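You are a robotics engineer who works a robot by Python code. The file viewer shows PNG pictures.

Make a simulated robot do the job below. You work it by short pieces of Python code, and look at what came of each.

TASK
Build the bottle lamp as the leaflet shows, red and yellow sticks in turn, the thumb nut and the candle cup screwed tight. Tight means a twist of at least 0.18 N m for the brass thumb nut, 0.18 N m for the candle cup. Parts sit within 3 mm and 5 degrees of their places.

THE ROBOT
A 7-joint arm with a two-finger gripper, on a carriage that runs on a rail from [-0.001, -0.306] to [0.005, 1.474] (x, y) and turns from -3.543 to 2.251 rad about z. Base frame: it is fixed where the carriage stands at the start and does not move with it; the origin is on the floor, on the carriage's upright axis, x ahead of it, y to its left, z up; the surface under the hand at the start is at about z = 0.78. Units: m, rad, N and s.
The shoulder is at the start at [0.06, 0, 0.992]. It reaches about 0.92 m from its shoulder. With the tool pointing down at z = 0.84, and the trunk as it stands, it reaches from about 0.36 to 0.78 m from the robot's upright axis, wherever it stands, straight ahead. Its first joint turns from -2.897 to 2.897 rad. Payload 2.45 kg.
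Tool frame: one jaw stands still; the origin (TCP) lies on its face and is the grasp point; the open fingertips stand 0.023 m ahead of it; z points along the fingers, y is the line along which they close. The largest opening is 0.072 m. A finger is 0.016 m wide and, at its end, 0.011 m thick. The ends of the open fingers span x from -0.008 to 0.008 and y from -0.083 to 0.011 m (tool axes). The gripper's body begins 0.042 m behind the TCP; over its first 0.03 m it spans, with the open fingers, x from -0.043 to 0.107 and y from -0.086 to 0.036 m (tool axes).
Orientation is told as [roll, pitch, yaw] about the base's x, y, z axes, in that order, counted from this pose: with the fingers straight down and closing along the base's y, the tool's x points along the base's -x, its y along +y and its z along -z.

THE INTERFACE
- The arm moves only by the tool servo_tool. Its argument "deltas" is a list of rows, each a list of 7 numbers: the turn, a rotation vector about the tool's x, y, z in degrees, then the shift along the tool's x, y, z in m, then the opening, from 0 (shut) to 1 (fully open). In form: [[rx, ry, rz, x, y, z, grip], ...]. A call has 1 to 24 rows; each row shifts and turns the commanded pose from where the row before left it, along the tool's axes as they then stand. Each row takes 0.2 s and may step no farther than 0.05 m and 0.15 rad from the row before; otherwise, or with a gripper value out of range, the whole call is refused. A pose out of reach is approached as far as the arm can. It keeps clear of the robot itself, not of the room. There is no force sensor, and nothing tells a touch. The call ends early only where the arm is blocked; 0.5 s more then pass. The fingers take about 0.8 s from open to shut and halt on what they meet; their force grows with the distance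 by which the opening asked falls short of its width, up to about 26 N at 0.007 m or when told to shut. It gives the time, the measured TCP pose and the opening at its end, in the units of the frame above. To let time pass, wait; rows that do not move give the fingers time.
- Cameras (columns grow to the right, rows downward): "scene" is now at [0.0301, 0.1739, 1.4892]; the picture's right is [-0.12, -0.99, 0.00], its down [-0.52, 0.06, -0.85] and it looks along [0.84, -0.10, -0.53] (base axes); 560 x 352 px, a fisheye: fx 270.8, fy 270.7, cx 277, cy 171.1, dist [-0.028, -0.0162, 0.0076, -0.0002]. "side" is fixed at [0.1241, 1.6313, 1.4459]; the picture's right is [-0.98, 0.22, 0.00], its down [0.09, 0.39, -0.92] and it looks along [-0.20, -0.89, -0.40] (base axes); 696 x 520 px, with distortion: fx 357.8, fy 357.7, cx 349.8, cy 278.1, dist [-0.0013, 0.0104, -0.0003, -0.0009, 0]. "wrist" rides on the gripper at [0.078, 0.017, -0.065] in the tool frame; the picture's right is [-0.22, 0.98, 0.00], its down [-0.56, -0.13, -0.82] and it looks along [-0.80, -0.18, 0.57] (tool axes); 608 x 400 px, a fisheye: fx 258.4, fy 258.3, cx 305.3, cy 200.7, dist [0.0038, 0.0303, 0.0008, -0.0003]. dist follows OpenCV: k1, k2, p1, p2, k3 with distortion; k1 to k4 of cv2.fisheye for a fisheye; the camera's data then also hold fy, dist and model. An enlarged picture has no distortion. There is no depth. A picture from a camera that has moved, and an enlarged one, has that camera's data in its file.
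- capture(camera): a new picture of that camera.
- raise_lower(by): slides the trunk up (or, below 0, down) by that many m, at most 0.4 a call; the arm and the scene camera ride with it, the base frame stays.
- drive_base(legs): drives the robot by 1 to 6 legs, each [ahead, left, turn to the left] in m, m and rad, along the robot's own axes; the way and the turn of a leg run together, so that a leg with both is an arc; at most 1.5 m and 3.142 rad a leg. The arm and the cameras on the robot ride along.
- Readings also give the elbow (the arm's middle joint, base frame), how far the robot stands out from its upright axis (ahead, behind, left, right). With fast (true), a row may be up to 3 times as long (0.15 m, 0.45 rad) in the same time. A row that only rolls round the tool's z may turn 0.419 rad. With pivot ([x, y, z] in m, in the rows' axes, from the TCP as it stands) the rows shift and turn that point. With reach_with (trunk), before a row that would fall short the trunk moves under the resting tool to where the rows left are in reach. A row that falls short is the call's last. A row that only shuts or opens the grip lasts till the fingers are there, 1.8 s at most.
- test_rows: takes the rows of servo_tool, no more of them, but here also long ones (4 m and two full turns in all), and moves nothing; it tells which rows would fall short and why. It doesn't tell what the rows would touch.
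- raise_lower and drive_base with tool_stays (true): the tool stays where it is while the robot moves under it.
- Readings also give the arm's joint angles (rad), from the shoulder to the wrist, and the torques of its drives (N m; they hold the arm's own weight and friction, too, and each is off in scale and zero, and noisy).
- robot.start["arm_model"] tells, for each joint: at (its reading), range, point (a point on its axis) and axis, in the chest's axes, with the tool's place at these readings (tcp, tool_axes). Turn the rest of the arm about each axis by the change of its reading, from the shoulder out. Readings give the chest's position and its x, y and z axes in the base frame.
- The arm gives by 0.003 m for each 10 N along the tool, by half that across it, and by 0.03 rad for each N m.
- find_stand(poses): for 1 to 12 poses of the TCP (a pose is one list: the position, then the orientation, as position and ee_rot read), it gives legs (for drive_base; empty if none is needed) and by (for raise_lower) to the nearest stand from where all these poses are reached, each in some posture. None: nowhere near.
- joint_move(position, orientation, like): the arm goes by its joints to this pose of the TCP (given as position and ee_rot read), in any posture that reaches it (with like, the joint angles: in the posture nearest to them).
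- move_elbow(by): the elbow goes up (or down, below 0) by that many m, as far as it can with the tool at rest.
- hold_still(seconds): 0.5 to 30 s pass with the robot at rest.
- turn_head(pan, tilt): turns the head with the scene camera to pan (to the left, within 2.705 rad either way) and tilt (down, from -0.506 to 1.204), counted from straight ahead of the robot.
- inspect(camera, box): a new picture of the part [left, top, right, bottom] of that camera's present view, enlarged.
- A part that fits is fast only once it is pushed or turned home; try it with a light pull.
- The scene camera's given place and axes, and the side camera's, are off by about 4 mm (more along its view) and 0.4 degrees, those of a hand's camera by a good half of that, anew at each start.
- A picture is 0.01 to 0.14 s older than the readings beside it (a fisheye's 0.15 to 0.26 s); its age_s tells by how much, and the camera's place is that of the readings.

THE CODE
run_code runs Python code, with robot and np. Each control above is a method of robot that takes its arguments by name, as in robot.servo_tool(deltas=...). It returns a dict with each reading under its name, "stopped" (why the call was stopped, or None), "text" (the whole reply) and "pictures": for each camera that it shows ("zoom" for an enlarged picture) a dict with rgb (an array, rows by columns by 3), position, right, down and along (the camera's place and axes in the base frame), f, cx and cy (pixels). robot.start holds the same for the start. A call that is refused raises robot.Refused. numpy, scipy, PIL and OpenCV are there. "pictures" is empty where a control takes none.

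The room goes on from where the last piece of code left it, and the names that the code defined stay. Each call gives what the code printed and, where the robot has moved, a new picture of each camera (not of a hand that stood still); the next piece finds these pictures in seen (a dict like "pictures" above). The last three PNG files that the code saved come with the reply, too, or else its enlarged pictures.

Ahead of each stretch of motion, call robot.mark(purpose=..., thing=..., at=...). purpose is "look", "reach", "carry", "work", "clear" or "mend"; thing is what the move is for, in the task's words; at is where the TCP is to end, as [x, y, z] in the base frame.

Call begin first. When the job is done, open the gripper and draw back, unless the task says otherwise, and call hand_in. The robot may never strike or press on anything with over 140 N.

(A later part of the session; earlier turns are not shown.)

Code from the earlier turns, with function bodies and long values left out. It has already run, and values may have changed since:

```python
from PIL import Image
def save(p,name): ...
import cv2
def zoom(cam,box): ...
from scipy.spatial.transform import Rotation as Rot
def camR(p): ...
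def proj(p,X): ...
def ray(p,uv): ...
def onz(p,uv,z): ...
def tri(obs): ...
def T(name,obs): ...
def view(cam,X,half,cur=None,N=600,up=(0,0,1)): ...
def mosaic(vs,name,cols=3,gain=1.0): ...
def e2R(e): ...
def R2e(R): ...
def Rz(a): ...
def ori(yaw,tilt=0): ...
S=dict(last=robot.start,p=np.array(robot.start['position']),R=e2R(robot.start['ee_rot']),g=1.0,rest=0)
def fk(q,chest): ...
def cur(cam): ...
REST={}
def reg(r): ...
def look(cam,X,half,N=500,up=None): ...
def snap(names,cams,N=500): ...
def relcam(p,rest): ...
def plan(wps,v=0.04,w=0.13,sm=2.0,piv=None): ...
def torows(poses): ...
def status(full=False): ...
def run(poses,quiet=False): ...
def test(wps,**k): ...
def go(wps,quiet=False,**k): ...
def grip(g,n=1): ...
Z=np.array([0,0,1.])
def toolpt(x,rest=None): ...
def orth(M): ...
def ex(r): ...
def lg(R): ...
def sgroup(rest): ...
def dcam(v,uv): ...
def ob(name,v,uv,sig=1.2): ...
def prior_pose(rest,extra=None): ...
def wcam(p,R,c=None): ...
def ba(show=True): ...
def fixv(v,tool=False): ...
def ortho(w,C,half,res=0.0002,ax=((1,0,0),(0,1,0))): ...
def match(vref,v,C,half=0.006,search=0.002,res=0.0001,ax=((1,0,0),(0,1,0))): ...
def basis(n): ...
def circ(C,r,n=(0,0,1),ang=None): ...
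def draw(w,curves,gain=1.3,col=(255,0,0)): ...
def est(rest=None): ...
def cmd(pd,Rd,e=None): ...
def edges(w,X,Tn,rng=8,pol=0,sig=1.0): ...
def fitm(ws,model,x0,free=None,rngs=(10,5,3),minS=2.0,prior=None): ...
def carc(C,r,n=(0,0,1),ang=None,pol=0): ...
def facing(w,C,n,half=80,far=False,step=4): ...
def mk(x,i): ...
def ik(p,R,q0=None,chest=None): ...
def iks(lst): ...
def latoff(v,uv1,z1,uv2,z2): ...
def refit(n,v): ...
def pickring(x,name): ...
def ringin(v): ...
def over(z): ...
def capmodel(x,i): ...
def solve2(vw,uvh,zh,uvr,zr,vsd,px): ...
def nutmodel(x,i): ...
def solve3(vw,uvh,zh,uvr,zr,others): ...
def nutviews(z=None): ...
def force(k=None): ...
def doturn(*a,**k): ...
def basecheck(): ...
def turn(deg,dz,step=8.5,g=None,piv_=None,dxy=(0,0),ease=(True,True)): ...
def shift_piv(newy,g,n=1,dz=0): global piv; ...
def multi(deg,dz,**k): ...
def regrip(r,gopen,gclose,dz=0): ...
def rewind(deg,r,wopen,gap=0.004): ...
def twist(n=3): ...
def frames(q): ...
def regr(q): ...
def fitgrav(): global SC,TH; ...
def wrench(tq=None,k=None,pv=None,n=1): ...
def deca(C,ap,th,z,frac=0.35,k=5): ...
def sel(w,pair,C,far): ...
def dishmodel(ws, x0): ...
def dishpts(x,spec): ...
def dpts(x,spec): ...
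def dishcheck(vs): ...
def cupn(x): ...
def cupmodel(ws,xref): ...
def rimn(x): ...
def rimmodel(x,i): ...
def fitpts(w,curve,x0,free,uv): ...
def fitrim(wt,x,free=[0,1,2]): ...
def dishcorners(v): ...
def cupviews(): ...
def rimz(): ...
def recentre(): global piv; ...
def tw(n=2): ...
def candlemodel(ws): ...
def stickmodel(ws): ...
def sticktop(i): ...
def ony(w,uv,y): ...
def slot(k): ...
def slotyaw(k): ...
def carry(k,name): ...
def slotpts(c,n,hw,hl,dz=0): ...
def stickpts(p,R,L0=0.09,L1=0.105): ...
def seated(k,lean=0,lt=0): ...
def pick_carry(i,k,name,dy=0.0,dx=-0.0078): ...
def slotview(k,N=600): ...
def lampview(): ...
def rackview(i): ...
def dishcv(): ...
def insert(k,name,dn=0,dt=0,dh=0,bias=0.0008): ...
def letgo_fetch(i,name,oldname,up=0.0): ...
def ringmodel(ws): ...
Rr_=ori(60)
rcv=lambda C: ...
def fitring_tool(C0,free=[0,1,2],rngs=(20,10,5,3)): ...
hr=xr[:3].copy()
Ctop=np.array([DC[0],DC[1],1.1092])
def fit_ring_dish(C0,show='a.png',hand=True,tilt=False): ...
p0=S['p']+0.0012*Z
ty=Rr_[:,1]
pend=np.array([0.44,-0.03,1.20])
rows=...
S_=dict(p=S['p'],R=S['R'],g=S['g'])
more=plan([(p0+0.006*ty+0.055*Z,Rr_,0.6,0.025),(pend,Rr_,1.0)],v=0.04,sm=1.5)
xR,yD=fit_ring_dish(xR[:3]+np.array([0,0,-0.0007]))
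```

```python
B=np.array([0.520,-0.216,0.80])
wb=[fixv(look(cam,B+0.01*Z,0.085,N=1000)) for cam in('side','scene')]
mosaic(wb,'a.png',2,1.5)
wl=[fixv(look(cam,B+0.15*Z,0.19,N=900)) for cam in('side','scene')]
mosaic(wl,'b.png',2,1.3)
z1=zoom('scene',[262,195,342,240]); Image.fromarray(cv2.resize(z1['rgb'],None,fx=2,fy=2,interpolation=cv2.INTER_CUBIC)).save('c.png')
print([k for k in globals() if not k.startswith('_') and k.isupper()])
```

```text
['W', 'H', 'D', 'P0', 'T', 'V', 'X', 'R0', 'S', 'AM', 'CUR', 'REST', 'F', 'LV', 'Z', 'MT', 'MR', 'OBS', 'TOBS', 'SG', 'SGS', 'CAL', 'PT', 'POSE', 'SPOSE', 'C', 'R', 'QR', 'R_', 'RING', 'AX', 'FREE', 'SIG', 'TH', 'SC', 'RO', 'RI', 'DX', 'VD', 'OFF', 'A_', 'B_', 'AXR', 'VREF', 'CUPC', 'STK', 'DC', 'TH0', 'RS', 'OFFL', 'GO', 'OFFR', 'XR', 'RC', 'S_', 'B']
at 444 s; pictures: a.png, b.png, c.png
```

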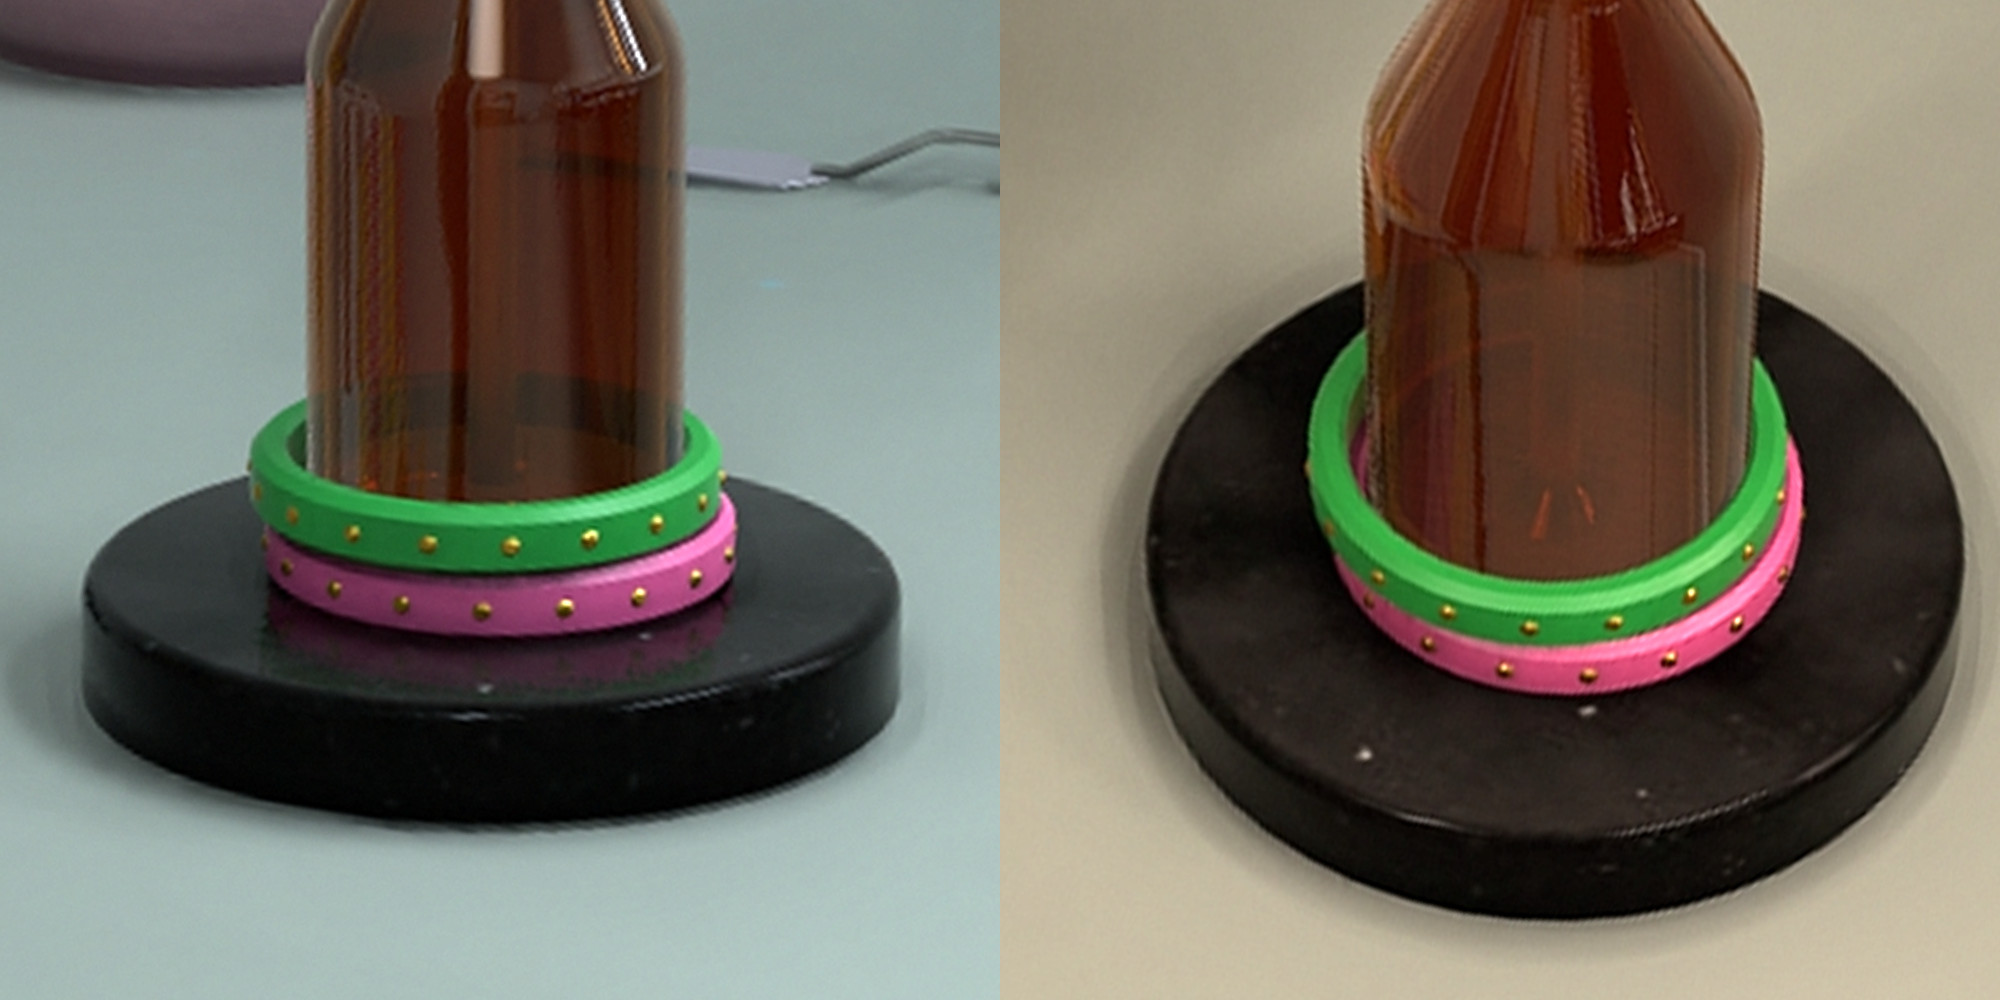

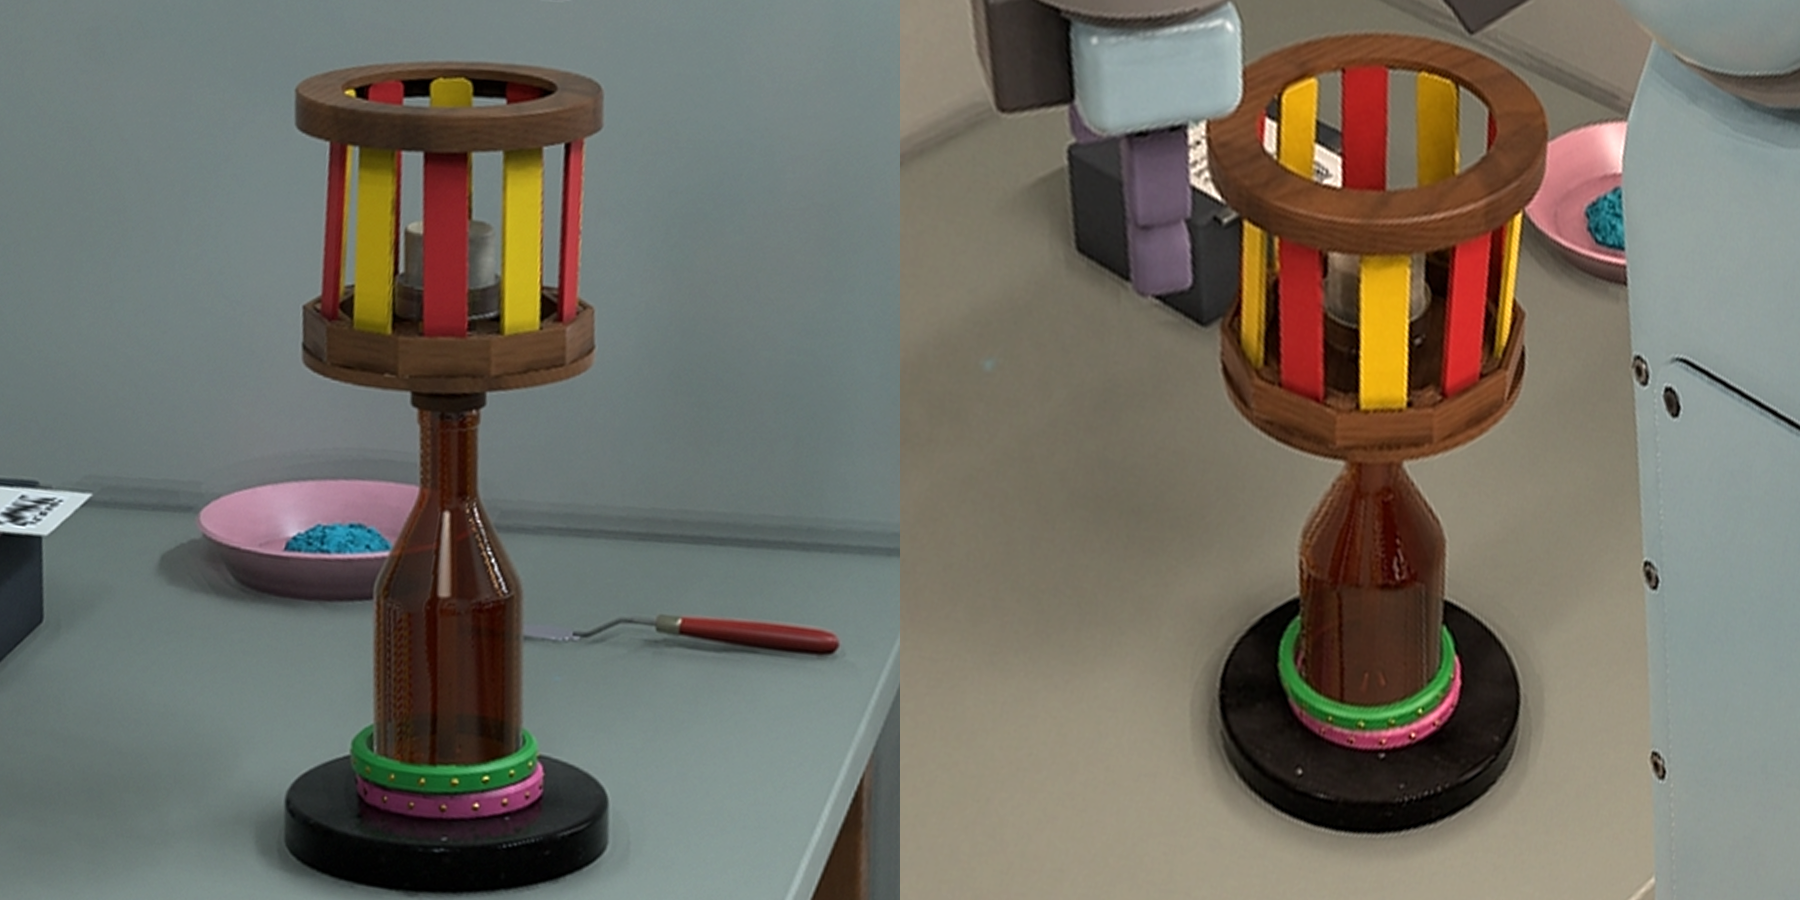

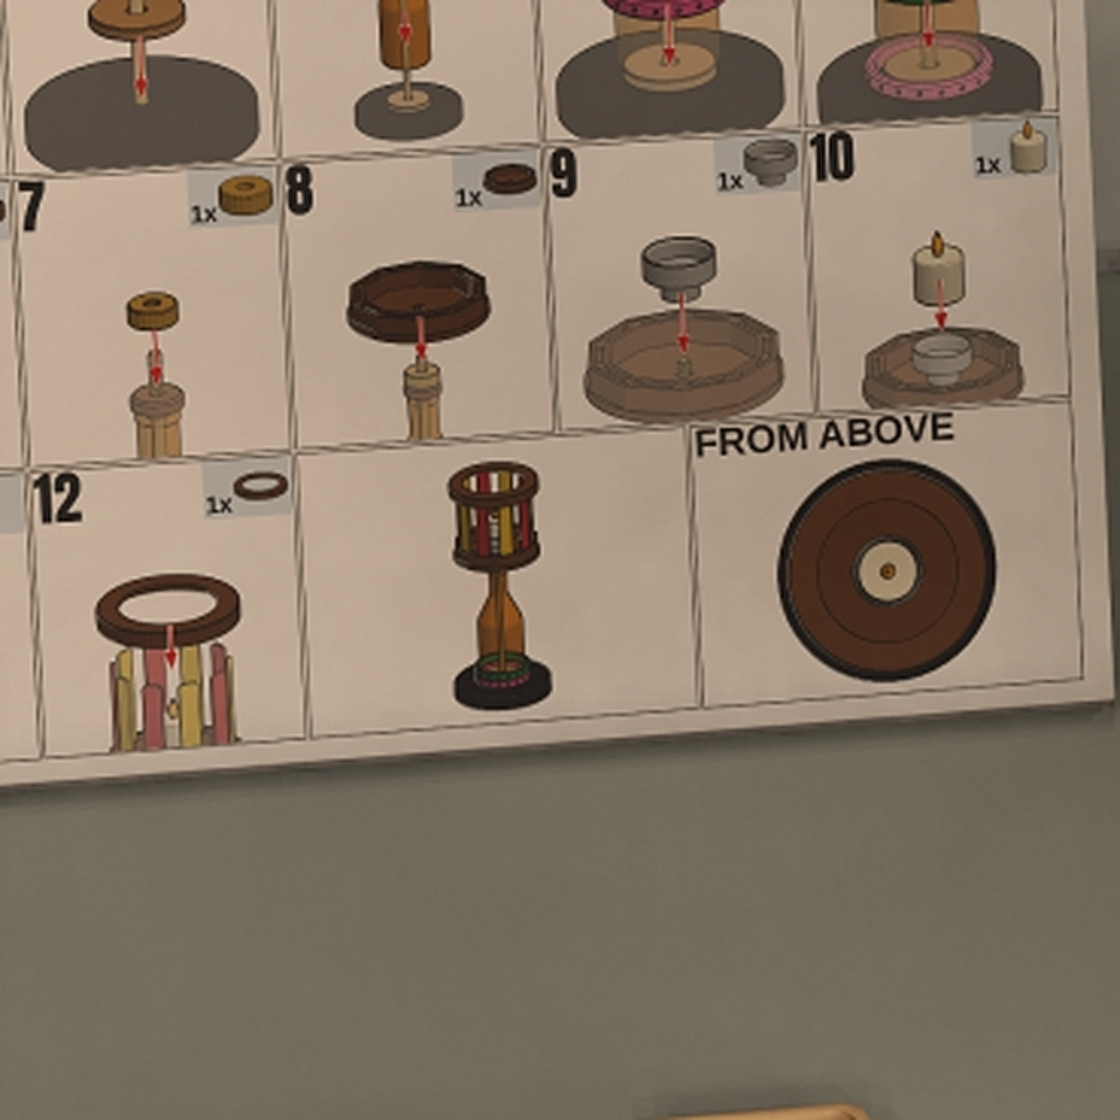

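```python
wb=[fixv(look(cam,B+0.01*Z,0.075,N=1200)) for cam in('side','scene')]
def sil(w,C,r,z0,z1,sides=(-1,1),k=12):
    d=w['position']-C; d[2]=0; D_=np.linalg.norm(d); d/=D_; s=np.cross(Z,d); a=np.arcsin(r/D_); cv=[]
    for sg in sides:
        e=C+r*(sg*np.cos(a)*s+np.sin(a)*d); zz=np.linspace(z0,z1,k)[:,None]; cv.append((e+zz*Z,e+(zz+0.0005)*Z))
    return cv
def basem(x,i):
    w=wb[i]; C=x[:3]
    return [carc(C,x[3],Z,facing(w,C,Z,80,step=3))]+sil(w,C,x[3],0.003,0.014)+[carc(C+x[4]*Z,x[3]-0.001,Z,np.r_[facing(w,C,Z,80,far=True,step=3)[:15],facing(w,C,Z,80,far=True,step=3)[-15:]])]
xb,e,nn=fitm(wb,basem,[0.5205,-0.2145,0.780,0.0695,0.02],rngs=(20,10,5,3)); print('base',np.round(xb*1000,1),e,nn)
def botm(x,i): return sil(wb[i],np.array([x[0],x[1],0.82]),x[2],0.012,0.055,k=30)
xo,e,nn=fitm(wb,botm,[0.52,-0.215,0.032],rngs=(14,8,4)); print('bottle',np.round(xo*1000,1),e,nn)
# colour masks for the bangles
from scipy import ndimage as ndi
def chan(w,kind):
    a=w['rgb'].astype(float)
    m=(a[...,1]-0.5*(a[...,0]+a[...,2])) if kind=='g' else (0.5*(a[...,0]+a[...,2])-a[...,1])
    return m/(a.sum(2)/3+15)
outs=[]
for w in wb:
    g=chan(w,'g'); pk=chan(w,'p')
    outs.append(np.clip(np.dstack([pk*500,g*400,0*g]),0,255).astype(np.uint8))
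mosaic([draw(w,[c_[0] for c_ in basem(xb,i)+botm(xo,i)],col=(0,255,255),gain=1.6) for i,w in enumerate(wb)],'a.png',2)
mosaic(outs,'b.png',2)
```

```text
base [ 520.4 -215.7  781.5   69.7   19.6] 0.6940090420396008 159
bottle [ 520.1 -216.9   32. ] 0.9679928192236038 112
at 444 s; pictures: none, as the robot has not moved
```

```python
def cw(w,kind):
    w2=dict(w); m=chan(w,kind); m=np.clip((m-0.05)*1000,0,255).astype(np.uint8); w2['rgb']=np.dstack([m]*3); return w2
wg=[cw(w,'g') for w in wb]; wp=[cw(w,'p') for w in wb]
def gm(x,i):
    w=wb[i]; C=x[:3]
    return [carc(C,x[3]-0.0003,Z,facing(w,C,Z,70,step=3))]+sil(w,C,x[3],0.002,0.008,k=20)
xg,e,nn=fitm(wg,gm,[0.5211,-0.2147,0.8115,0.040],rngs=(25,14,8,4)); print('green',np.round(xg*1000,1),e,nn)
def pm(x,i):
    w=wb[i]; C=x[:3]
    return [carc(C,x[3]-0.0003,Z,facing(w,C,Z,70,step=3))]+sil(w,C,x[3],0.002,0.008,k=20,sides=(1,) if i else (-1,1))
xp,e,nn=fitm(wp,pm,[0.519,-0.2168,0.8015,xg[3]],free=[0,1,2],rngs=(25,14,8,4)); print('pink',np.round(xp*1000,1),e,nn)
for nme,a,b in(('green-base',xg,xb),('pink-base',xp,xb),('green-bottle',xg,xo),('pink-bottle',xp,xo),('green-pink',xg,xp),('bottle-base',xo,xb)):
    d=(a[:2]-b[:2])*1000; print(nme,np.round(d,1),round(np.linalg.norm(d),2))
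ims=[draw(w,[c_[0] for c_ in basem(xb,i)+botm(xo,i)+gm(xg,i)+pm(xp,i)],col=(0,0,255),gain=1.6)[350:1100,200:1000] for i,w in enumerate(wb)]
mosaic(ims,'a.png',2)
```

```text
green [ 520.8 -216.1  815.7   41. ] 1.0170323244291586 140
pink [ 519.6 -217.1  804.3   41. ] 0.8325974432689407 111
green-base [ 0.3 -0.4] 0.5
pink-base [-0.8 -1.5] 1.68
green-bottle [0.6 0.8] 1.04
pink-bottle [-0.5 -0.3] 0.59
green-pink [1.2 1.1] 1.59
bottle-base [-0.3 -1.2] 1.24
at 444 s; pictures: a.png
```

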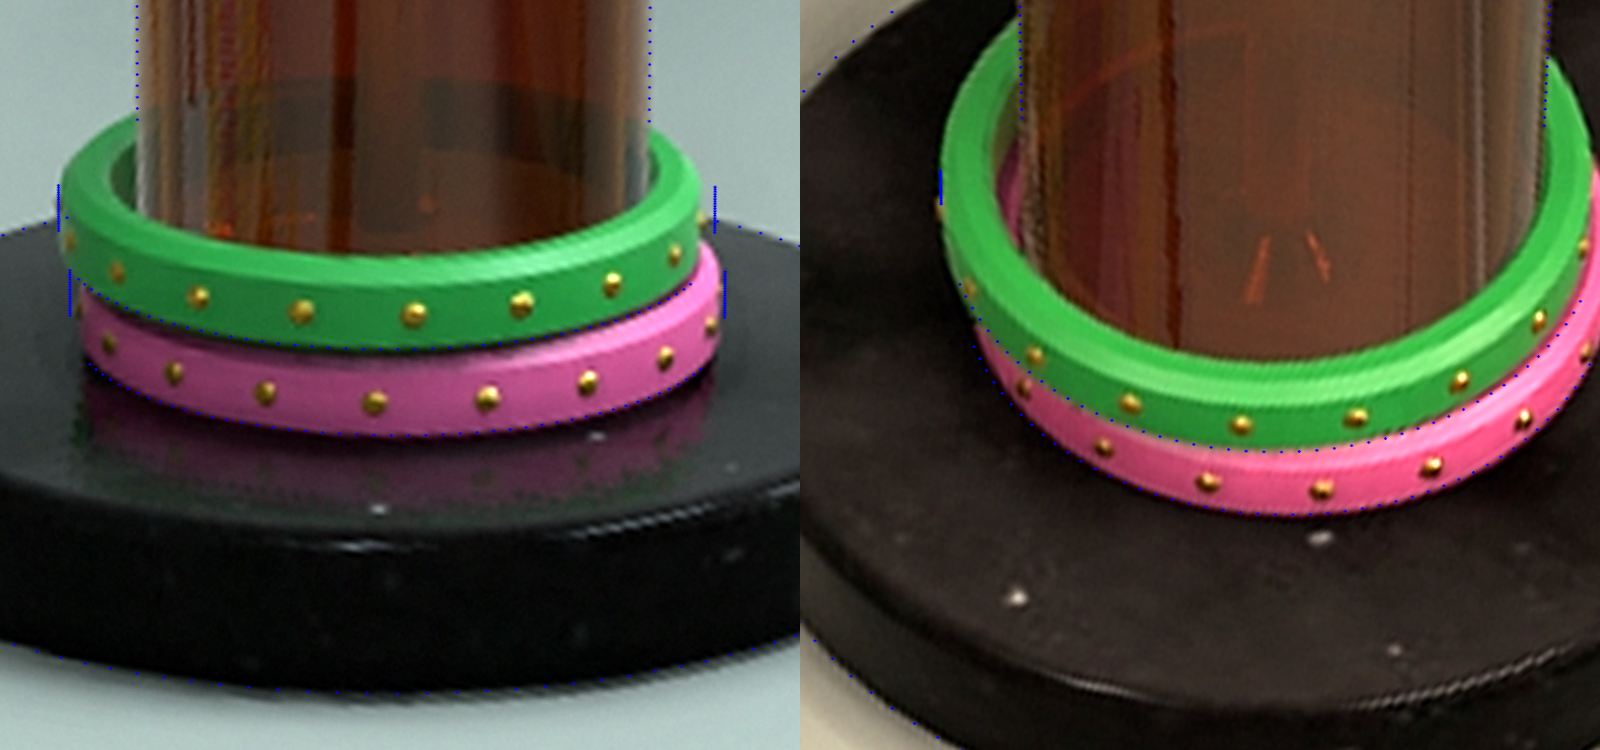

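```python
def extent(m,thr):
    m=ndi.gaussian_filter(m,1.0); lab,nl=ndi.label(m>thr); sz=ndi.sum(m>thr,lab,range(1,nl+1)); k=1+np.argmax(sz); M=lab==k
    ys=np.where(M.any(1))[0]; L=np.array([np.where(M[y])[0].min() for y in ys]); Rr=np.array([np.where(M[y])[0].max() for y in ys])
    iL=np.argsort(L)[:25]; iR=np.argsort(-Rr)[:25]
    return (L[iL].mean()-0.5,ys[iL].mean()),(Rr[iR].mean()+0.5,ys[iR].mean())
def tang(w,uv,sg,r):
    d=ray(w,[uv])[0]; d=d[:2]/np.linalg.norm(d[:2]); nrm=np.array([d[1],-d[0]])  # to the picture's right
    return nrm, nrm@w['position'][:2]-sg*r
res_={}
for kind in 'gp':
    rows=[]
    for i,w in enumerate(wb):
        a=w['rgb'].astype(float)
        m=(a[...,1]-np.maximum(a[...,0],a[...,2])) if kind=='g' else np.minimum(a[...,0]-a[...,1],(a[...,2]-a[...,1])*2.5)
        m[:500]=0
        l,r_=extent(m,12); print(kind,i,np.round(l,1),np.round(r_,1))
        rows+= [(w,l,-1),(w,r_,1)]
    res_[kind]=rows
def solvec(rows,r=None):
    A=[];b=[]
    for w,uv,sg in rows:
        nrm,c0=tang(w,uv,sg,0)
        if r is None: A.append([*nrm,sg]); b.append(c0)
        else: A.append(nrm); b.append(c0-sg*r)
    s=np.linalg.lstsq(np.array(A),np.array(b),rcond=None)[0]; return s,np.round((np.array(A)@s-np.array(b))*1000,2)
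sg_,e1=solvec(res_['g']); print('green',np.round(sg_*1000,2),e1)
sp_,e2=solvec([res_['p'][k] for k in(0,1,3)],sg_[2]); print('pink',np.round(sp_*1000,2),e2)
print('silhouette green-pink',np.round((sg_[:2]-sp_)*1000,2),np.linalg.norm(sg_[:2]-sp_)*1000)
# studs
st=[]
for w in wb:
    a=ndi.gaussian_filter(w['rgb'].astype(float),(1,1,0)); m=(a[...,0]>a[...,2]*1.6+8)&(a[...,1]>a[...,2]*1.3+5)&(a[...,0]>a[...,1]*0.85)&(a[...,1]>a[...,0]*0.55); m[:520]=0
    m=ndi.binary_closing(m,iterations=2); lab,nl=ndi.label(m); o=[]
    for k in range(1,nl+1):
        yy,xx=np.where(lab==k)
        if 120<len(yy)<700 and np.ptp(xx)<32 and np.ptp(yy)<32: o.append((xx.mean(),yy.mean(),len(yy)))
    st.append(np.array(o)); print(np.round(st[-1],1))
```

```text
g 0 [257.6 551.4] [903.1 542.6]
g 1 [337.3 517.2] [991.3 512.2]
p 0 [280.8 671.1] [921.6 633.4]
p 1 [379.2 693. ] [1015.5  581.6]
green [ 521.27 -214.91   40.23] [ 0.08 -0.1  -0.08  0.09]
pink [ 519.17 -217.65] [-0.07  0.07  0.01]
silhouette green-pink [2.1  2.75] 3.4585291000641556
[[708.2 534.6 214. ]
 [316.6 622.1 162. ]
 [811.8 635.8 202. ]
 [397.4 647.1 292. ]
 [720.9 655.2 306. ]
 [501.  661.7 357. ]
 [613.2 664.4 366. ]
 [864.8 707.1 132. ]
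 [373.  722.4 213. ]
 [787.5 733.  202. ]
 [464.5 742.9 274. ]
 [686.4 749.2 284. ]
 [574.1 752.3 327. ]]
[[654.4 534.  285. ]
 [336.9 559.7 161. ]
 [983.2 596.5 142. ]
 [368.7 638.8 194. ]
 [939.7 672.9 265. ]
 [435.  706.8 238. ]
 [860.1 732.5 284. ]
 [529.8 754.3 290. ]
 [756.2 767.8 258. ]
 [641.1 775.5 276. ]
 [723.  837.9 134. ]]
at 444 s; pictures: none, as the robot has not moved
```

```python
AXL=np.array([0.5204,-0.2157,0]); GC=np.array([sg_[0],sg_[1],0])
az=lambda a: np.array([np.cos(np.radians(a)),np.sin(np.radians(a)),0])
ng=az(56); pm_=np.array([0,-0.083,0.023])
def lean(yaw,deg):
    Rr=ori(yaw); n_=Rr[:,1]; return Rot.from_rotvec(np.cross(Z,n_)*np.radians(deg)).as_matrix()@Rr
Rg=lean(-34,10); print(np.round(Rg,3))
OFG=np.array([0.002,-0.0016,0.0034])
tip=lambda P,R: P-R@pm_-OFG
Ra=lean(-12,6)
tipend=GC+(0.0402+0.005)*ng+0.811*Z
wps=[(tip(AXL+0.13*az(72)+1.0*Z,Ra),Ra,None),(tip(GC+0.085*ng+0.85*Z,Rg),Rg,None),(tip(GC+0.06*ng+0.815*Z,Rg),Rg,None,0.02),(tip(tipend,Rg),Rg,None,0.008)]
ps=plan(wps,v=0.035,piv=pm_)
for p_,R_2,g_ in ps:
    t_=p_+R_2@pm_+OFG; b_=p_+R_2@np.array([0,-0.086,-0.042])+OFG; w_=p_+R_2@np.array([0,-0.01,-0.2])+OFG
    print(np.round([np.linalg.norm((t_-AXL)[:2]),t_[2],np.linalg.norm((b_-AXL)[:2]),b_[2],np.linalg.norm((w_-AXL)[:2]),w_[2]],3))
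print(robot.test_rows(deltas=torows(ps))['text'])
print(S['last']['elbow'])
```

```text
[[-0.829  0.551 -0.097]
 [ 0.559  0.816 -0.144]
 [-0.    -0.174 -0.985]]
[0.142 1.176 0.141 1.241 0.193 1.399]
[0.141 1.163 0.14  1.228 0.197 1.385]
[0.139 1.145 0.138 1.21  0.201 1.367]
[0.137 1.127 0.137 1.192 0.205 1.348]
[0.136 1.109 0.136 1.174 0.209 1.329]
[0.134 1.091 0.135 1.156 0.212 1.31 ]
[0.133 1.073 0.134 1.138 0.215 1.291]
[0.132 1.055 0.134 1.12  0.218 1.272]
[0.131 1.037 0.134 1.102 0.221 1.253]
[0.13  1.019 0.134 1.084 0.223 1.234]
[0.128 0.998 0.131 1.063 0.223 1.212]
[0.121 0.97  0.125 1.035 0.219 1.183]
[0.111 0.938 0.117 1.003 0.213 1.149]
[0.102 0.906 0.108 0.971 0.207 1.116]
[0.093 0.875 0.1   0.939 0.201 1.083]
[0.083 0.849 0.091 0.914 0.193 1.056]
[0.072 0.831 0.081 0.895 0.183 1.037]
[0.062 0.819 0.07  0.883 0.173 1.026]
[0.054 0.813 0.062 0.878 0.164 1.02 ]
[0.048 0.812 0.057 0.876 0.159 1.018]
[0.046 0.811 0.055 0.876 0.157 1.018]
every row is in reach
[0.1544, 0.0883, 1.4841]
at 444 s; pictures: scene, wrist, side
```

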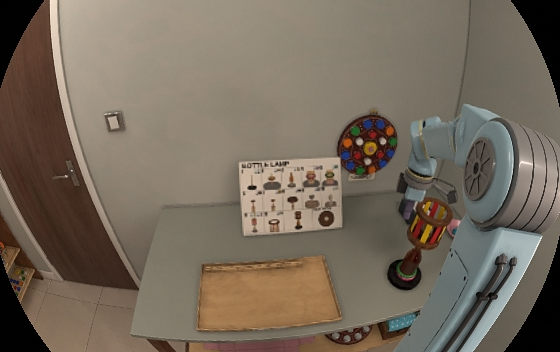

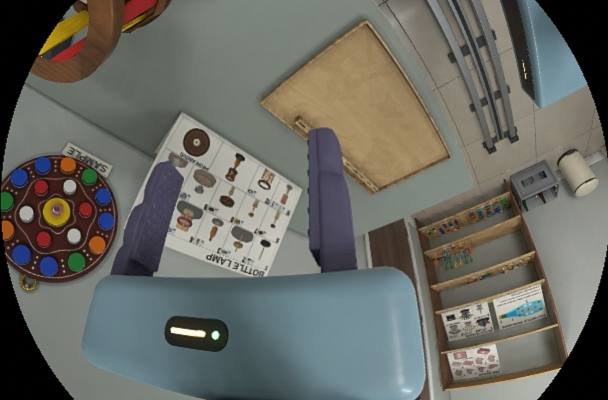

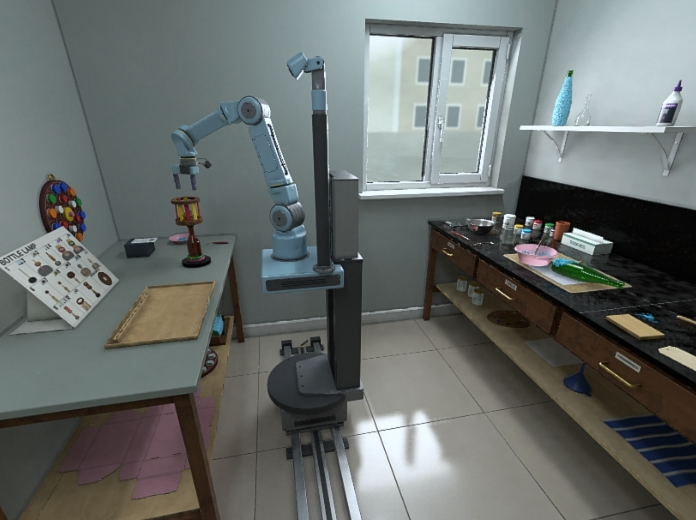

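```python
q=np.array(REST[S['rest']]['q']); ch=REST[S['rest']]['chest']
A,P,Rs,tcp,Rt=frames(q); print(np.round(P,3),tcp, S['last']['position'], ch)
off0=np.array(S['last']['position'])-tcp
def step_ik(q,p,R):
    for it in range(30):
        A,P,Rs,tcp,Rt=frames(q); e=np.r_[p-off0-tcp,Rot.from_matrix(R@Rt.T).as_rotvec()]
        J=np.c_[np.cross(A,tcp-P),A].T; q=q+np.linalg.pinv(J)@e
        if np.abs(e).max()<1e-5: break
    return q
def dshade(X):
    r=np.linalg.norm((X-AXL)[:,:2],axis=1); dz=np.maximum(np.maximum(X[:,2]-1.11,0.99-X[:,2]),0); return np.hypot(np.maximum(r-0.064,0),dz).min()
u=np.linspace(0,1,30)[:,None]
for p_,R_2,g_ in ps:
    q=step_ik(q,p_+OFG,R_2); A,P,Rs,tcp,Rt=frames(q); P=P+off0; tcp=tcp+off0
    print(np.round(q,2),'elbow',np.round(P[3],2),'wrist',np.round(P[5],2),'clear',[round(dshade(a+(b-a)*u),3) for a,b in((P[3],P[5]),(P[5],P[6]),(P[6],tcp))])
```

```text
[[ 0.06   0.    -0.168]
 [ 0.06   0.     0.   ]
 [ 0.078 -0.013  0.12 ]
 [ 0.155 -0.06   0.392]
 [ 0.256 -0.104  0.384]
 [ 0.441 -0.181  0.292]
 [ 0.442 -0.181  0.222]] [ 0.4419 -0.1804  0.1105] [0.4425, -0.0332, 1.2021] [0.0006 0.1478 1.0916]
[ 0.63  0.19  0.23  1.82 -0.42  1.33 -1.77] elbow [0.16 0.09 1.48] wrist [ 0.44 -0.03  1.38] clear [np.float64(0.303), np.float64(0.243), np.float64(0.163)]
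[ 0.6   0.21  0.22  1.84 -0.42  1.28 -1.64] elbow [0.17 0.09 1.48] wrist [ 0.45 -0.02  1.37] clear [np.float64(0.293), np.float64(0.233), np.float64(0.158)]
[ 0.56  0.24  0.21  1.86 -0.41  1.22 -1.45] elbow [0.18 0.08 1.48] wrist [ 0.46 -0.01  1.35] clear [np.float64(0.279), np.float64(0.221), np.float64(0.152)]
[ 0.52  0.28  0.2   1.86 -0.41  1.16 -1.27] elbow [0.19 0.08 1.47] wrist [ 0.47 -0.01  1.33] clear [np.float64(0.265), np.float64(0.209), np.float64(0.148)]
[ 0.47  0.32  0.17  1.86 -0.42  1.11 -1.09] elbow [0.21 0.08 1.46] wrist [ 0.49 -0.    1.31] clear [np.float64(0.252), np.float64(0.199), np.float64(0.146)]
[ 0.43  0.37  0.15  1.85 -0.42  1.06 -0.92] elbow [0.23 0.08 1.46] wrist [0.5  0.   1.29] clear [np.float64(0.239), np.float64(0.189), np.float64(0.147)]
[ 0.38  0.42  0.12  1.83 -0.42  1.02 -0.76] elbow [0.25 0.08 1.45] wrist [0.52 0.01 1.27] clear [np.float64(0.227), np.float64(0.18), np.float64(0.148)]
[ 0.34  0.48  0.08  1.8  -0.41  0.99 -0.61] elbow [0.27 0.08 1.43] wrist [0.53 0.01 1.25] clear [np.float64(0.216), np.float64(0.174), np.float64(0.149)]
[ 0.3   0.53  0.04  1.77 -0.4   0.97 -0.47] elbow [0.29 0.08 1.42] wrist [0.55 0.01 1.23] clear [np.float64(0.206), np.float64(0.168), np.float64(0.15)]
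[ 0.27  0.59  0.01  1.73 -0.39  0.95 -0.35] elbow [0.31 0.08 1.41] wrist [0.56 0.01 1.21] clear [np.float64(0.198), np.float64(0.165), np.float64(0.15)]
[ 0.24  0.66 -0.03  1.68 -0.37  0.93 -0.24] elbow [0.33 0.08 1.39] wrist [0.58 0.01 1.19] clear [np.float64(0.186), np.float64(0.16), np.float64(0.148)]
[ 0.23  0.73 -0.06  1.64 -0.35  0.91 -0.15] elbow [0.35 0.08 1.37] wrist [ 0.59 -0.    1.16] clear [np.float64(0.171), np.float64(0.155), np.float64(0.142)]
[ 0.23  0.81 -0.09  1.6  -0.33  0.88 -0.08] elbow [0.37 0.07 1.34] wrist [ 0.6  -0.01  1.13] clear [np.float64(0.158), np.float64(0.147), np.float64(0.136)]
[ 0.23  0.89 -0.11  1.54 -0.31  0.86 -0.01] elbow [0.39 0.07 1.32] wrist [ 0.62 -0.02  1.1 ] clear [np.float64(0.149), np.float64(0.14), np.float64(0.133)]
[ 0.23  0.98 -0.14  1.47 -0.29  0.85  0.04] elbow [0.41 0.06 1.29] wrist [ 0.63 -0.04  1.06] clear [np.float64(0.142), np.float64(0.132), np.float64(0.13)]
[ 0.24  1.04 -0.15  1.43 -0.27  0.84  0.08] elbow [0.42 0.05 1.26] wrist [ 0.63 -0.05  1.04] clear [np.float64(0.134), np.float64(0.126), np.float64(0.126)]
[ 0.26  1.08 -0.15  1.42 -0.26  0.81  0.09] elbow [0.42 0.05 1.25] wrist [ 0.63 -0.06  1.02] clear [np.float64(0.124), np.float64(0.119), np.float64(0.121)]
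[ 0.28  1.1  -0.15  1.42 -0.26  0.78  0.09] elbow [0.42 0.04 1.24] wrist [ 0.62 -0.07  1.01] clear [np.float64(0.114), np.float64(0.111), np.float64(0.116)]
[ 0.29  1.1  -0.15  1.42 -0.26  0.77  0.08] elbow [0.42 0.03 1.24] wrist [ 0.62 -0.07  1.  ] clear [np.float64(0.106), np.float64(0.103), np.float64(0.112)]
[ 0.3   1.11 -0.15  1.43 -0.26  0.76  0.08] elbow [0.42 0.03 1.24] wrist [ 0.61 -0.08  1.  ] clear [np.float64(0.101), np.float64(0.098), np.float64(0.108)]
[ 0.3   1.11 -0.15  1.43 -0.26  0.75  0.07] elbow [0.42 0.03 1.24] wrist [ 0.61 -0.08  1.  ] clear [np.float64(0.099), np.float64(0.097), np.float64(0.107)]
at 444 s; pictures: none, as the robot has not moved
```

```python
robot.mark(purpose='mend',thing='green bangle',at=list(GC+0.039*ng+0.811*Z-Rg@pm_))
wps=[(tip(AXL+0.13*az(72)+1.0*Z,Ra),Ra,None),(tip(GC+0.088*ng+0.85*Z,Rg),Rg,None),(tip(GC+0.056*ng+0.8145*Z,Rg),Rg,None,0.02)]
go(wps,v=0.035,piv=pm_)
p,R=est(); t_=p+R@pm_; print('tip: radial, tangential, z',np.round(np.array([(t_-GC)@ng,(t_-GC)@np.cross(Z,ng),t_[2]])*1000,1),S['last']['elbow'])
def fpts(p,R): return p+np.array([[x,-0.083,z] for x in(-0.008,0.008) for z in np.linspace(0.003,0.023,6)])@R.T
vs=[fixv(look(cam,GC+0.04*ng+0.818*Z,0.035,N=600,up=(0,0,1))) for cam in('wrist','side','scene')]
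mosaic([draw(w,[fpts(p,R),circ(GC+0.818*Z,0.0402)],col=(255,0,0)) for w in vs],'a.png',3)
```

```text
rest 188 t 448.7 pos [ 0.6012 -0.0985  0.8199] meas-cmd mm [ 2.7 -2.7  0.6] rot err deg [0.36 0.17 0.14] w 0.072 stopped None
   q [0.29, 1.11, -0.147, 1.414, -0.257, 0.775, 0.075] tq [0.0, -26.63, -2.05, -6.01, -0.22, 0.03, 0.06] chest z 1.0916
tip: radial, tangential, z [ 55.7  -1.2 812.1] [0.4238, 0.0369, 1.238]
at 449 s; pictures: scene, wrist, side, a.png
```

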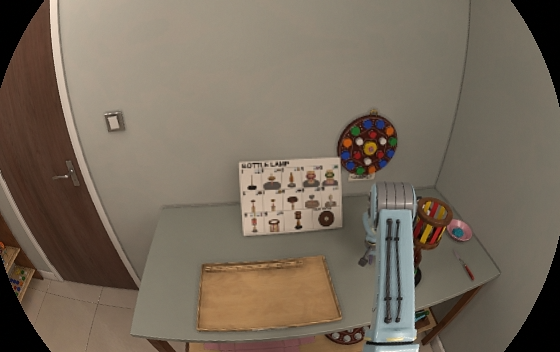

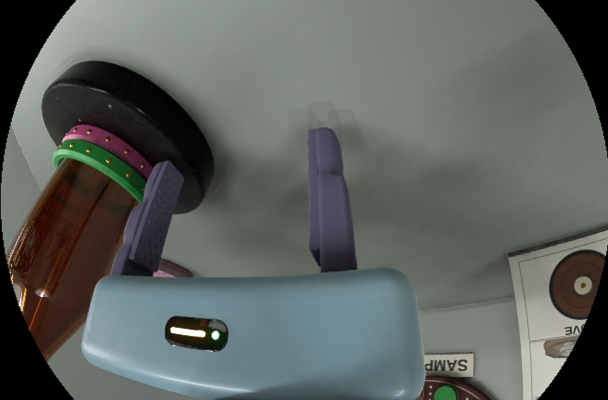

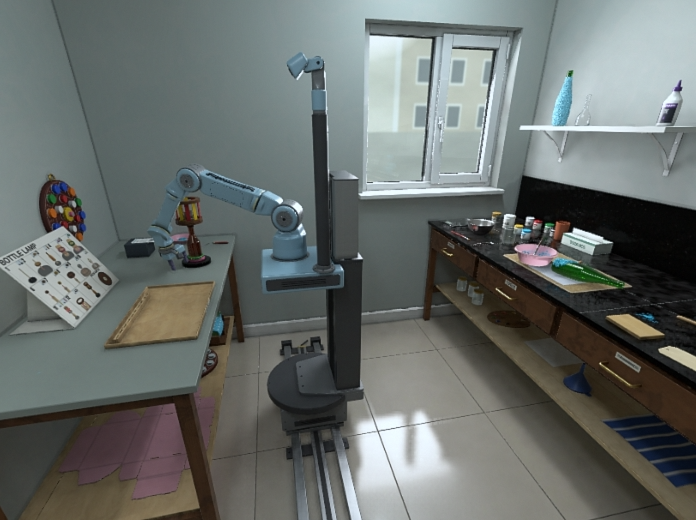

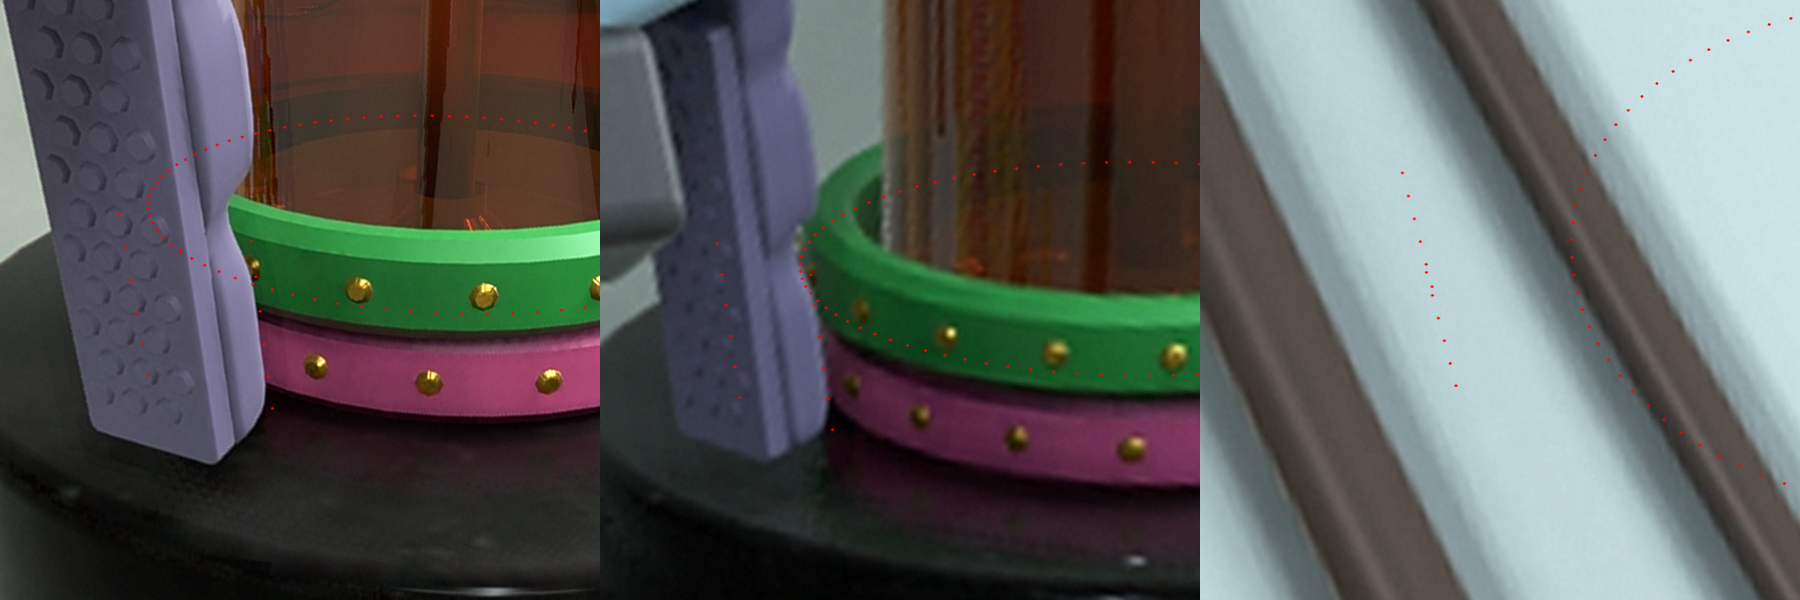

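```python
def bangles():
    w=fixv(look('side',B+0.01*Z,0.075,N=1200)); a=w['rgb'].astype(float); o=[]
    for kind in 'gp':
        m=(a[...,1]-np.maximum(a[...,0],a[...,2])) if kind=='g' else np.minimum(a[...,0]-a[...,1],(a[...,2]-a[...,1])*2.5)
        m[:500]=0; o.append(extent(m,12)[1][0])
    a=ndi.gaussian_filter(a,(1,1,0)); m=(a[...,0]>a[...,2]*1.6+8)&(a[...,1]>a[...,2]*1.3+5)&(a[...,0]>a[...,1]*0.85)&(a[...,1]>a[...,0]*0.55); m[:600]=0
    lab,nl=ndi.label(ndi.binary_closing(m,iterations=2)); s=[]
    for k in range(1,nl+1):
        yy,xx=np.where(lab==k)
        if 120<len(yy)<700 and np.ptp(xx)<32 and np.ptp(yy)<32: s.append((round(xx.mean(),1),round(yy.mean(),1)))
    print('right edges green, pink (were 903.1, 921.6):',np.round(o,1),' shift along push mm',np.round((np.array(o)-[903.1,921.6])/8/0.72,2)); print(s)
    return w
bangles()
go([(S['p']-0.0155*ng,Rg,None)],v=0.004,sm=1.0)
p,R=est(); t_=p+R@pm_; print('tip',np.round(np.array([(t_-GC)@ng,(t_-GC)@np.cross(Z,ng),t_[2]])*1000,1),wrench(pv=pm_))
w=bangles()
vs=[fixv(look(cam,GC+0.03*ng+0.818*Z,0.04,N=700,up=(0,0,1))) for cam in('wrist','side')]
mosaic(vs,'a.png',2,1.3)
```

```text
right edges green, pink (were 903.1, 921.6): [903.  921.5]  shift along push mm [-0.01 -0.02]
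[(np.float64(316.3), np.float64(622.0)), (np.float64(811.8), np.float64(635.7)), (np.float64(398.1), np.float64(647.3)), (np.float64(720.9), np.float64(655.1)), (np.float64(500.9), np.float64(661.6)), (np.float64(613.4), np.float64(664.6)), (np.float64(864.9), np.float64(707.1)), (np.float64(372.9), np.float64(722.3)), (np.float64(787.5), np.float64(732.9)), (np.float64(464.7), np.float64(742.6)), (np.float64(686.3), np.float64(749.2)), (np.float64(574.1), np.float64(752.4))]
rest 189 t 450.2 pos [ 0.5927 -0.1097  0.8225] meas-cmd mm [ 2.8 -1.   3.2] rot err deg [0.36 0.17 0.14] w 0.072 stopped None
   q [0.312, 1.103, -0.145, 1.428, -0.257, 0.761, 0.059] tq [0.17, -26.46, -2.32, -5.61, -0.22, -0.01, 0.04] chest z 1.0916
tip [ 41.   -0.3 813.7] [-0.14 -0.01 -0.38 -0.11 -0.08 -0.  ]
right edges green, pink (were 903.1, 921.6): [902.9 921.5]  shift along push mm [-0.03 -0.02]
[(np.float64(811.9), np.float64(635.7)), (np.float64(398.2), np.float64(647.1)), (np.float64(720.9), np.float64(655.2)), (np.float64(501.0), np.float64(661.6)), (np.float64(613.5), np.float64(664.7)), (np.float64(864.8), np.float64(707.0)), (np.float64(371.8), np.float64(722.8)), (np.float64(787.5), np.float64(732.9)), (np.float64(464.6), np.float64(742.8)), (np.float64(686.2), np.float64(749.1)), (np.float64(574.1), np.float64(752.5))]
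at 450 s; pictures: scene, wrist, side, a.png
```

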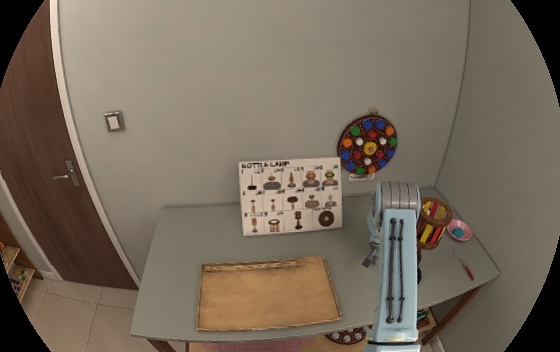

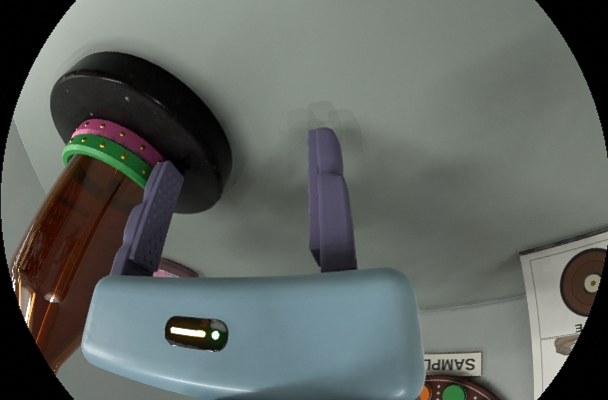

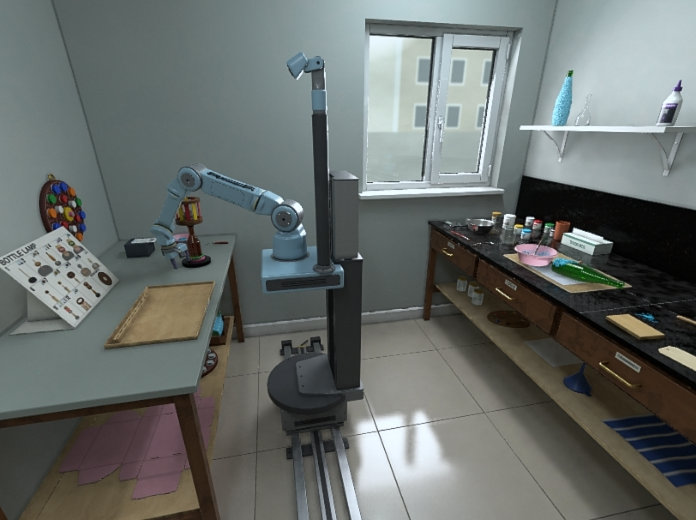

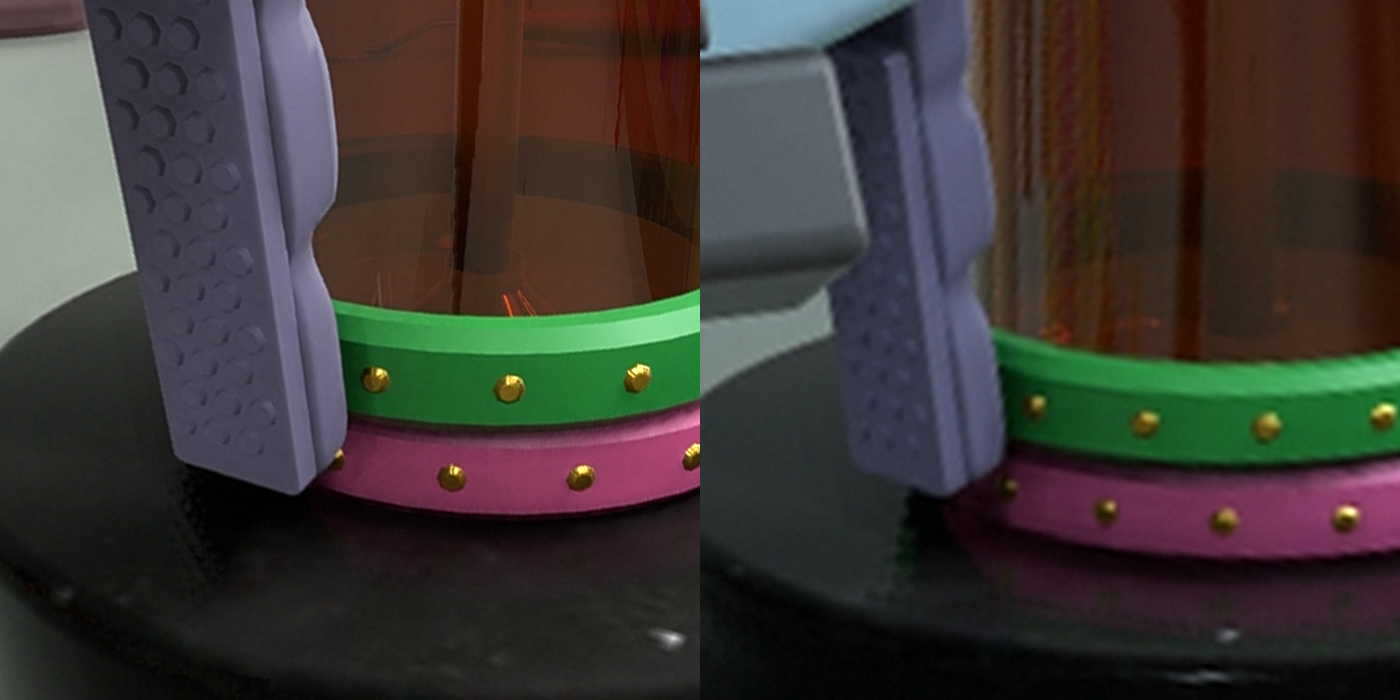

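```python
go([(S['p']-0.0024*ng,Rg,None)],v=0.002,sm=0.5)
p,R=est(); t_=p+R@pm_; print('tip',np.round(np.array([(t_-GC)@ng,(t_-GC)@np.cross(Z,ng),t_[2]])*1000,1),wrench(pv=pm_))
w=bangles()
vs=[fixv(look(cam,GC+0.01*ng+0.818*Z,0.055,N=700,up=(0,0,1))) for cam in('wrist','side')]
mosaic(vs,'a.png',2,1.3)
```

```text
rest 190 t 450.9 pos [ 0.5904 -0.1133  0.8213] meas-cmd mm [ 1.9 -2.7  2. ] rot err deg [0.36 0.17 0.14] w 0.0716 stopped None
   q [0.319, 1.101, -0.145, 1.433, -0.257, 0.756, 0.056] tq [-0.24, -27.06, -2.39, -5.37, -0.21, 0.0, 0.08] chest z 1.0916
tip [ 37.5  -0.6 813. ] [-0.88  0.98  0.65 -0.23 -0.25  0.1 ]
right edges green, pink (were 903.1, 921.6): [909.1 921.7]  shift along push mm [1.03 0.01]
[(np.float64(819.8), np.float64(632.5)), (np.float64(406.2), np.float64(645.5)), (np.float64(729.0), np.float64(652.8)), (np.float64(509.6), np.float64(659.4)), (np.float64(622.3), np.float64(662.4)), (np.float64(865.7), np.float64(706.9)), (np.float64(372.1), np.float64(723.2)), (np.float64(787.6), np.float64(733.0)), (np.float64(465.1), np.float64(742.8)), (np.float64(687.2), np.float64(748.7)), (np.float64(574.8), np.float64(752.1))]
at 451 s; pictures: scene, wrist, side, a.png
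```

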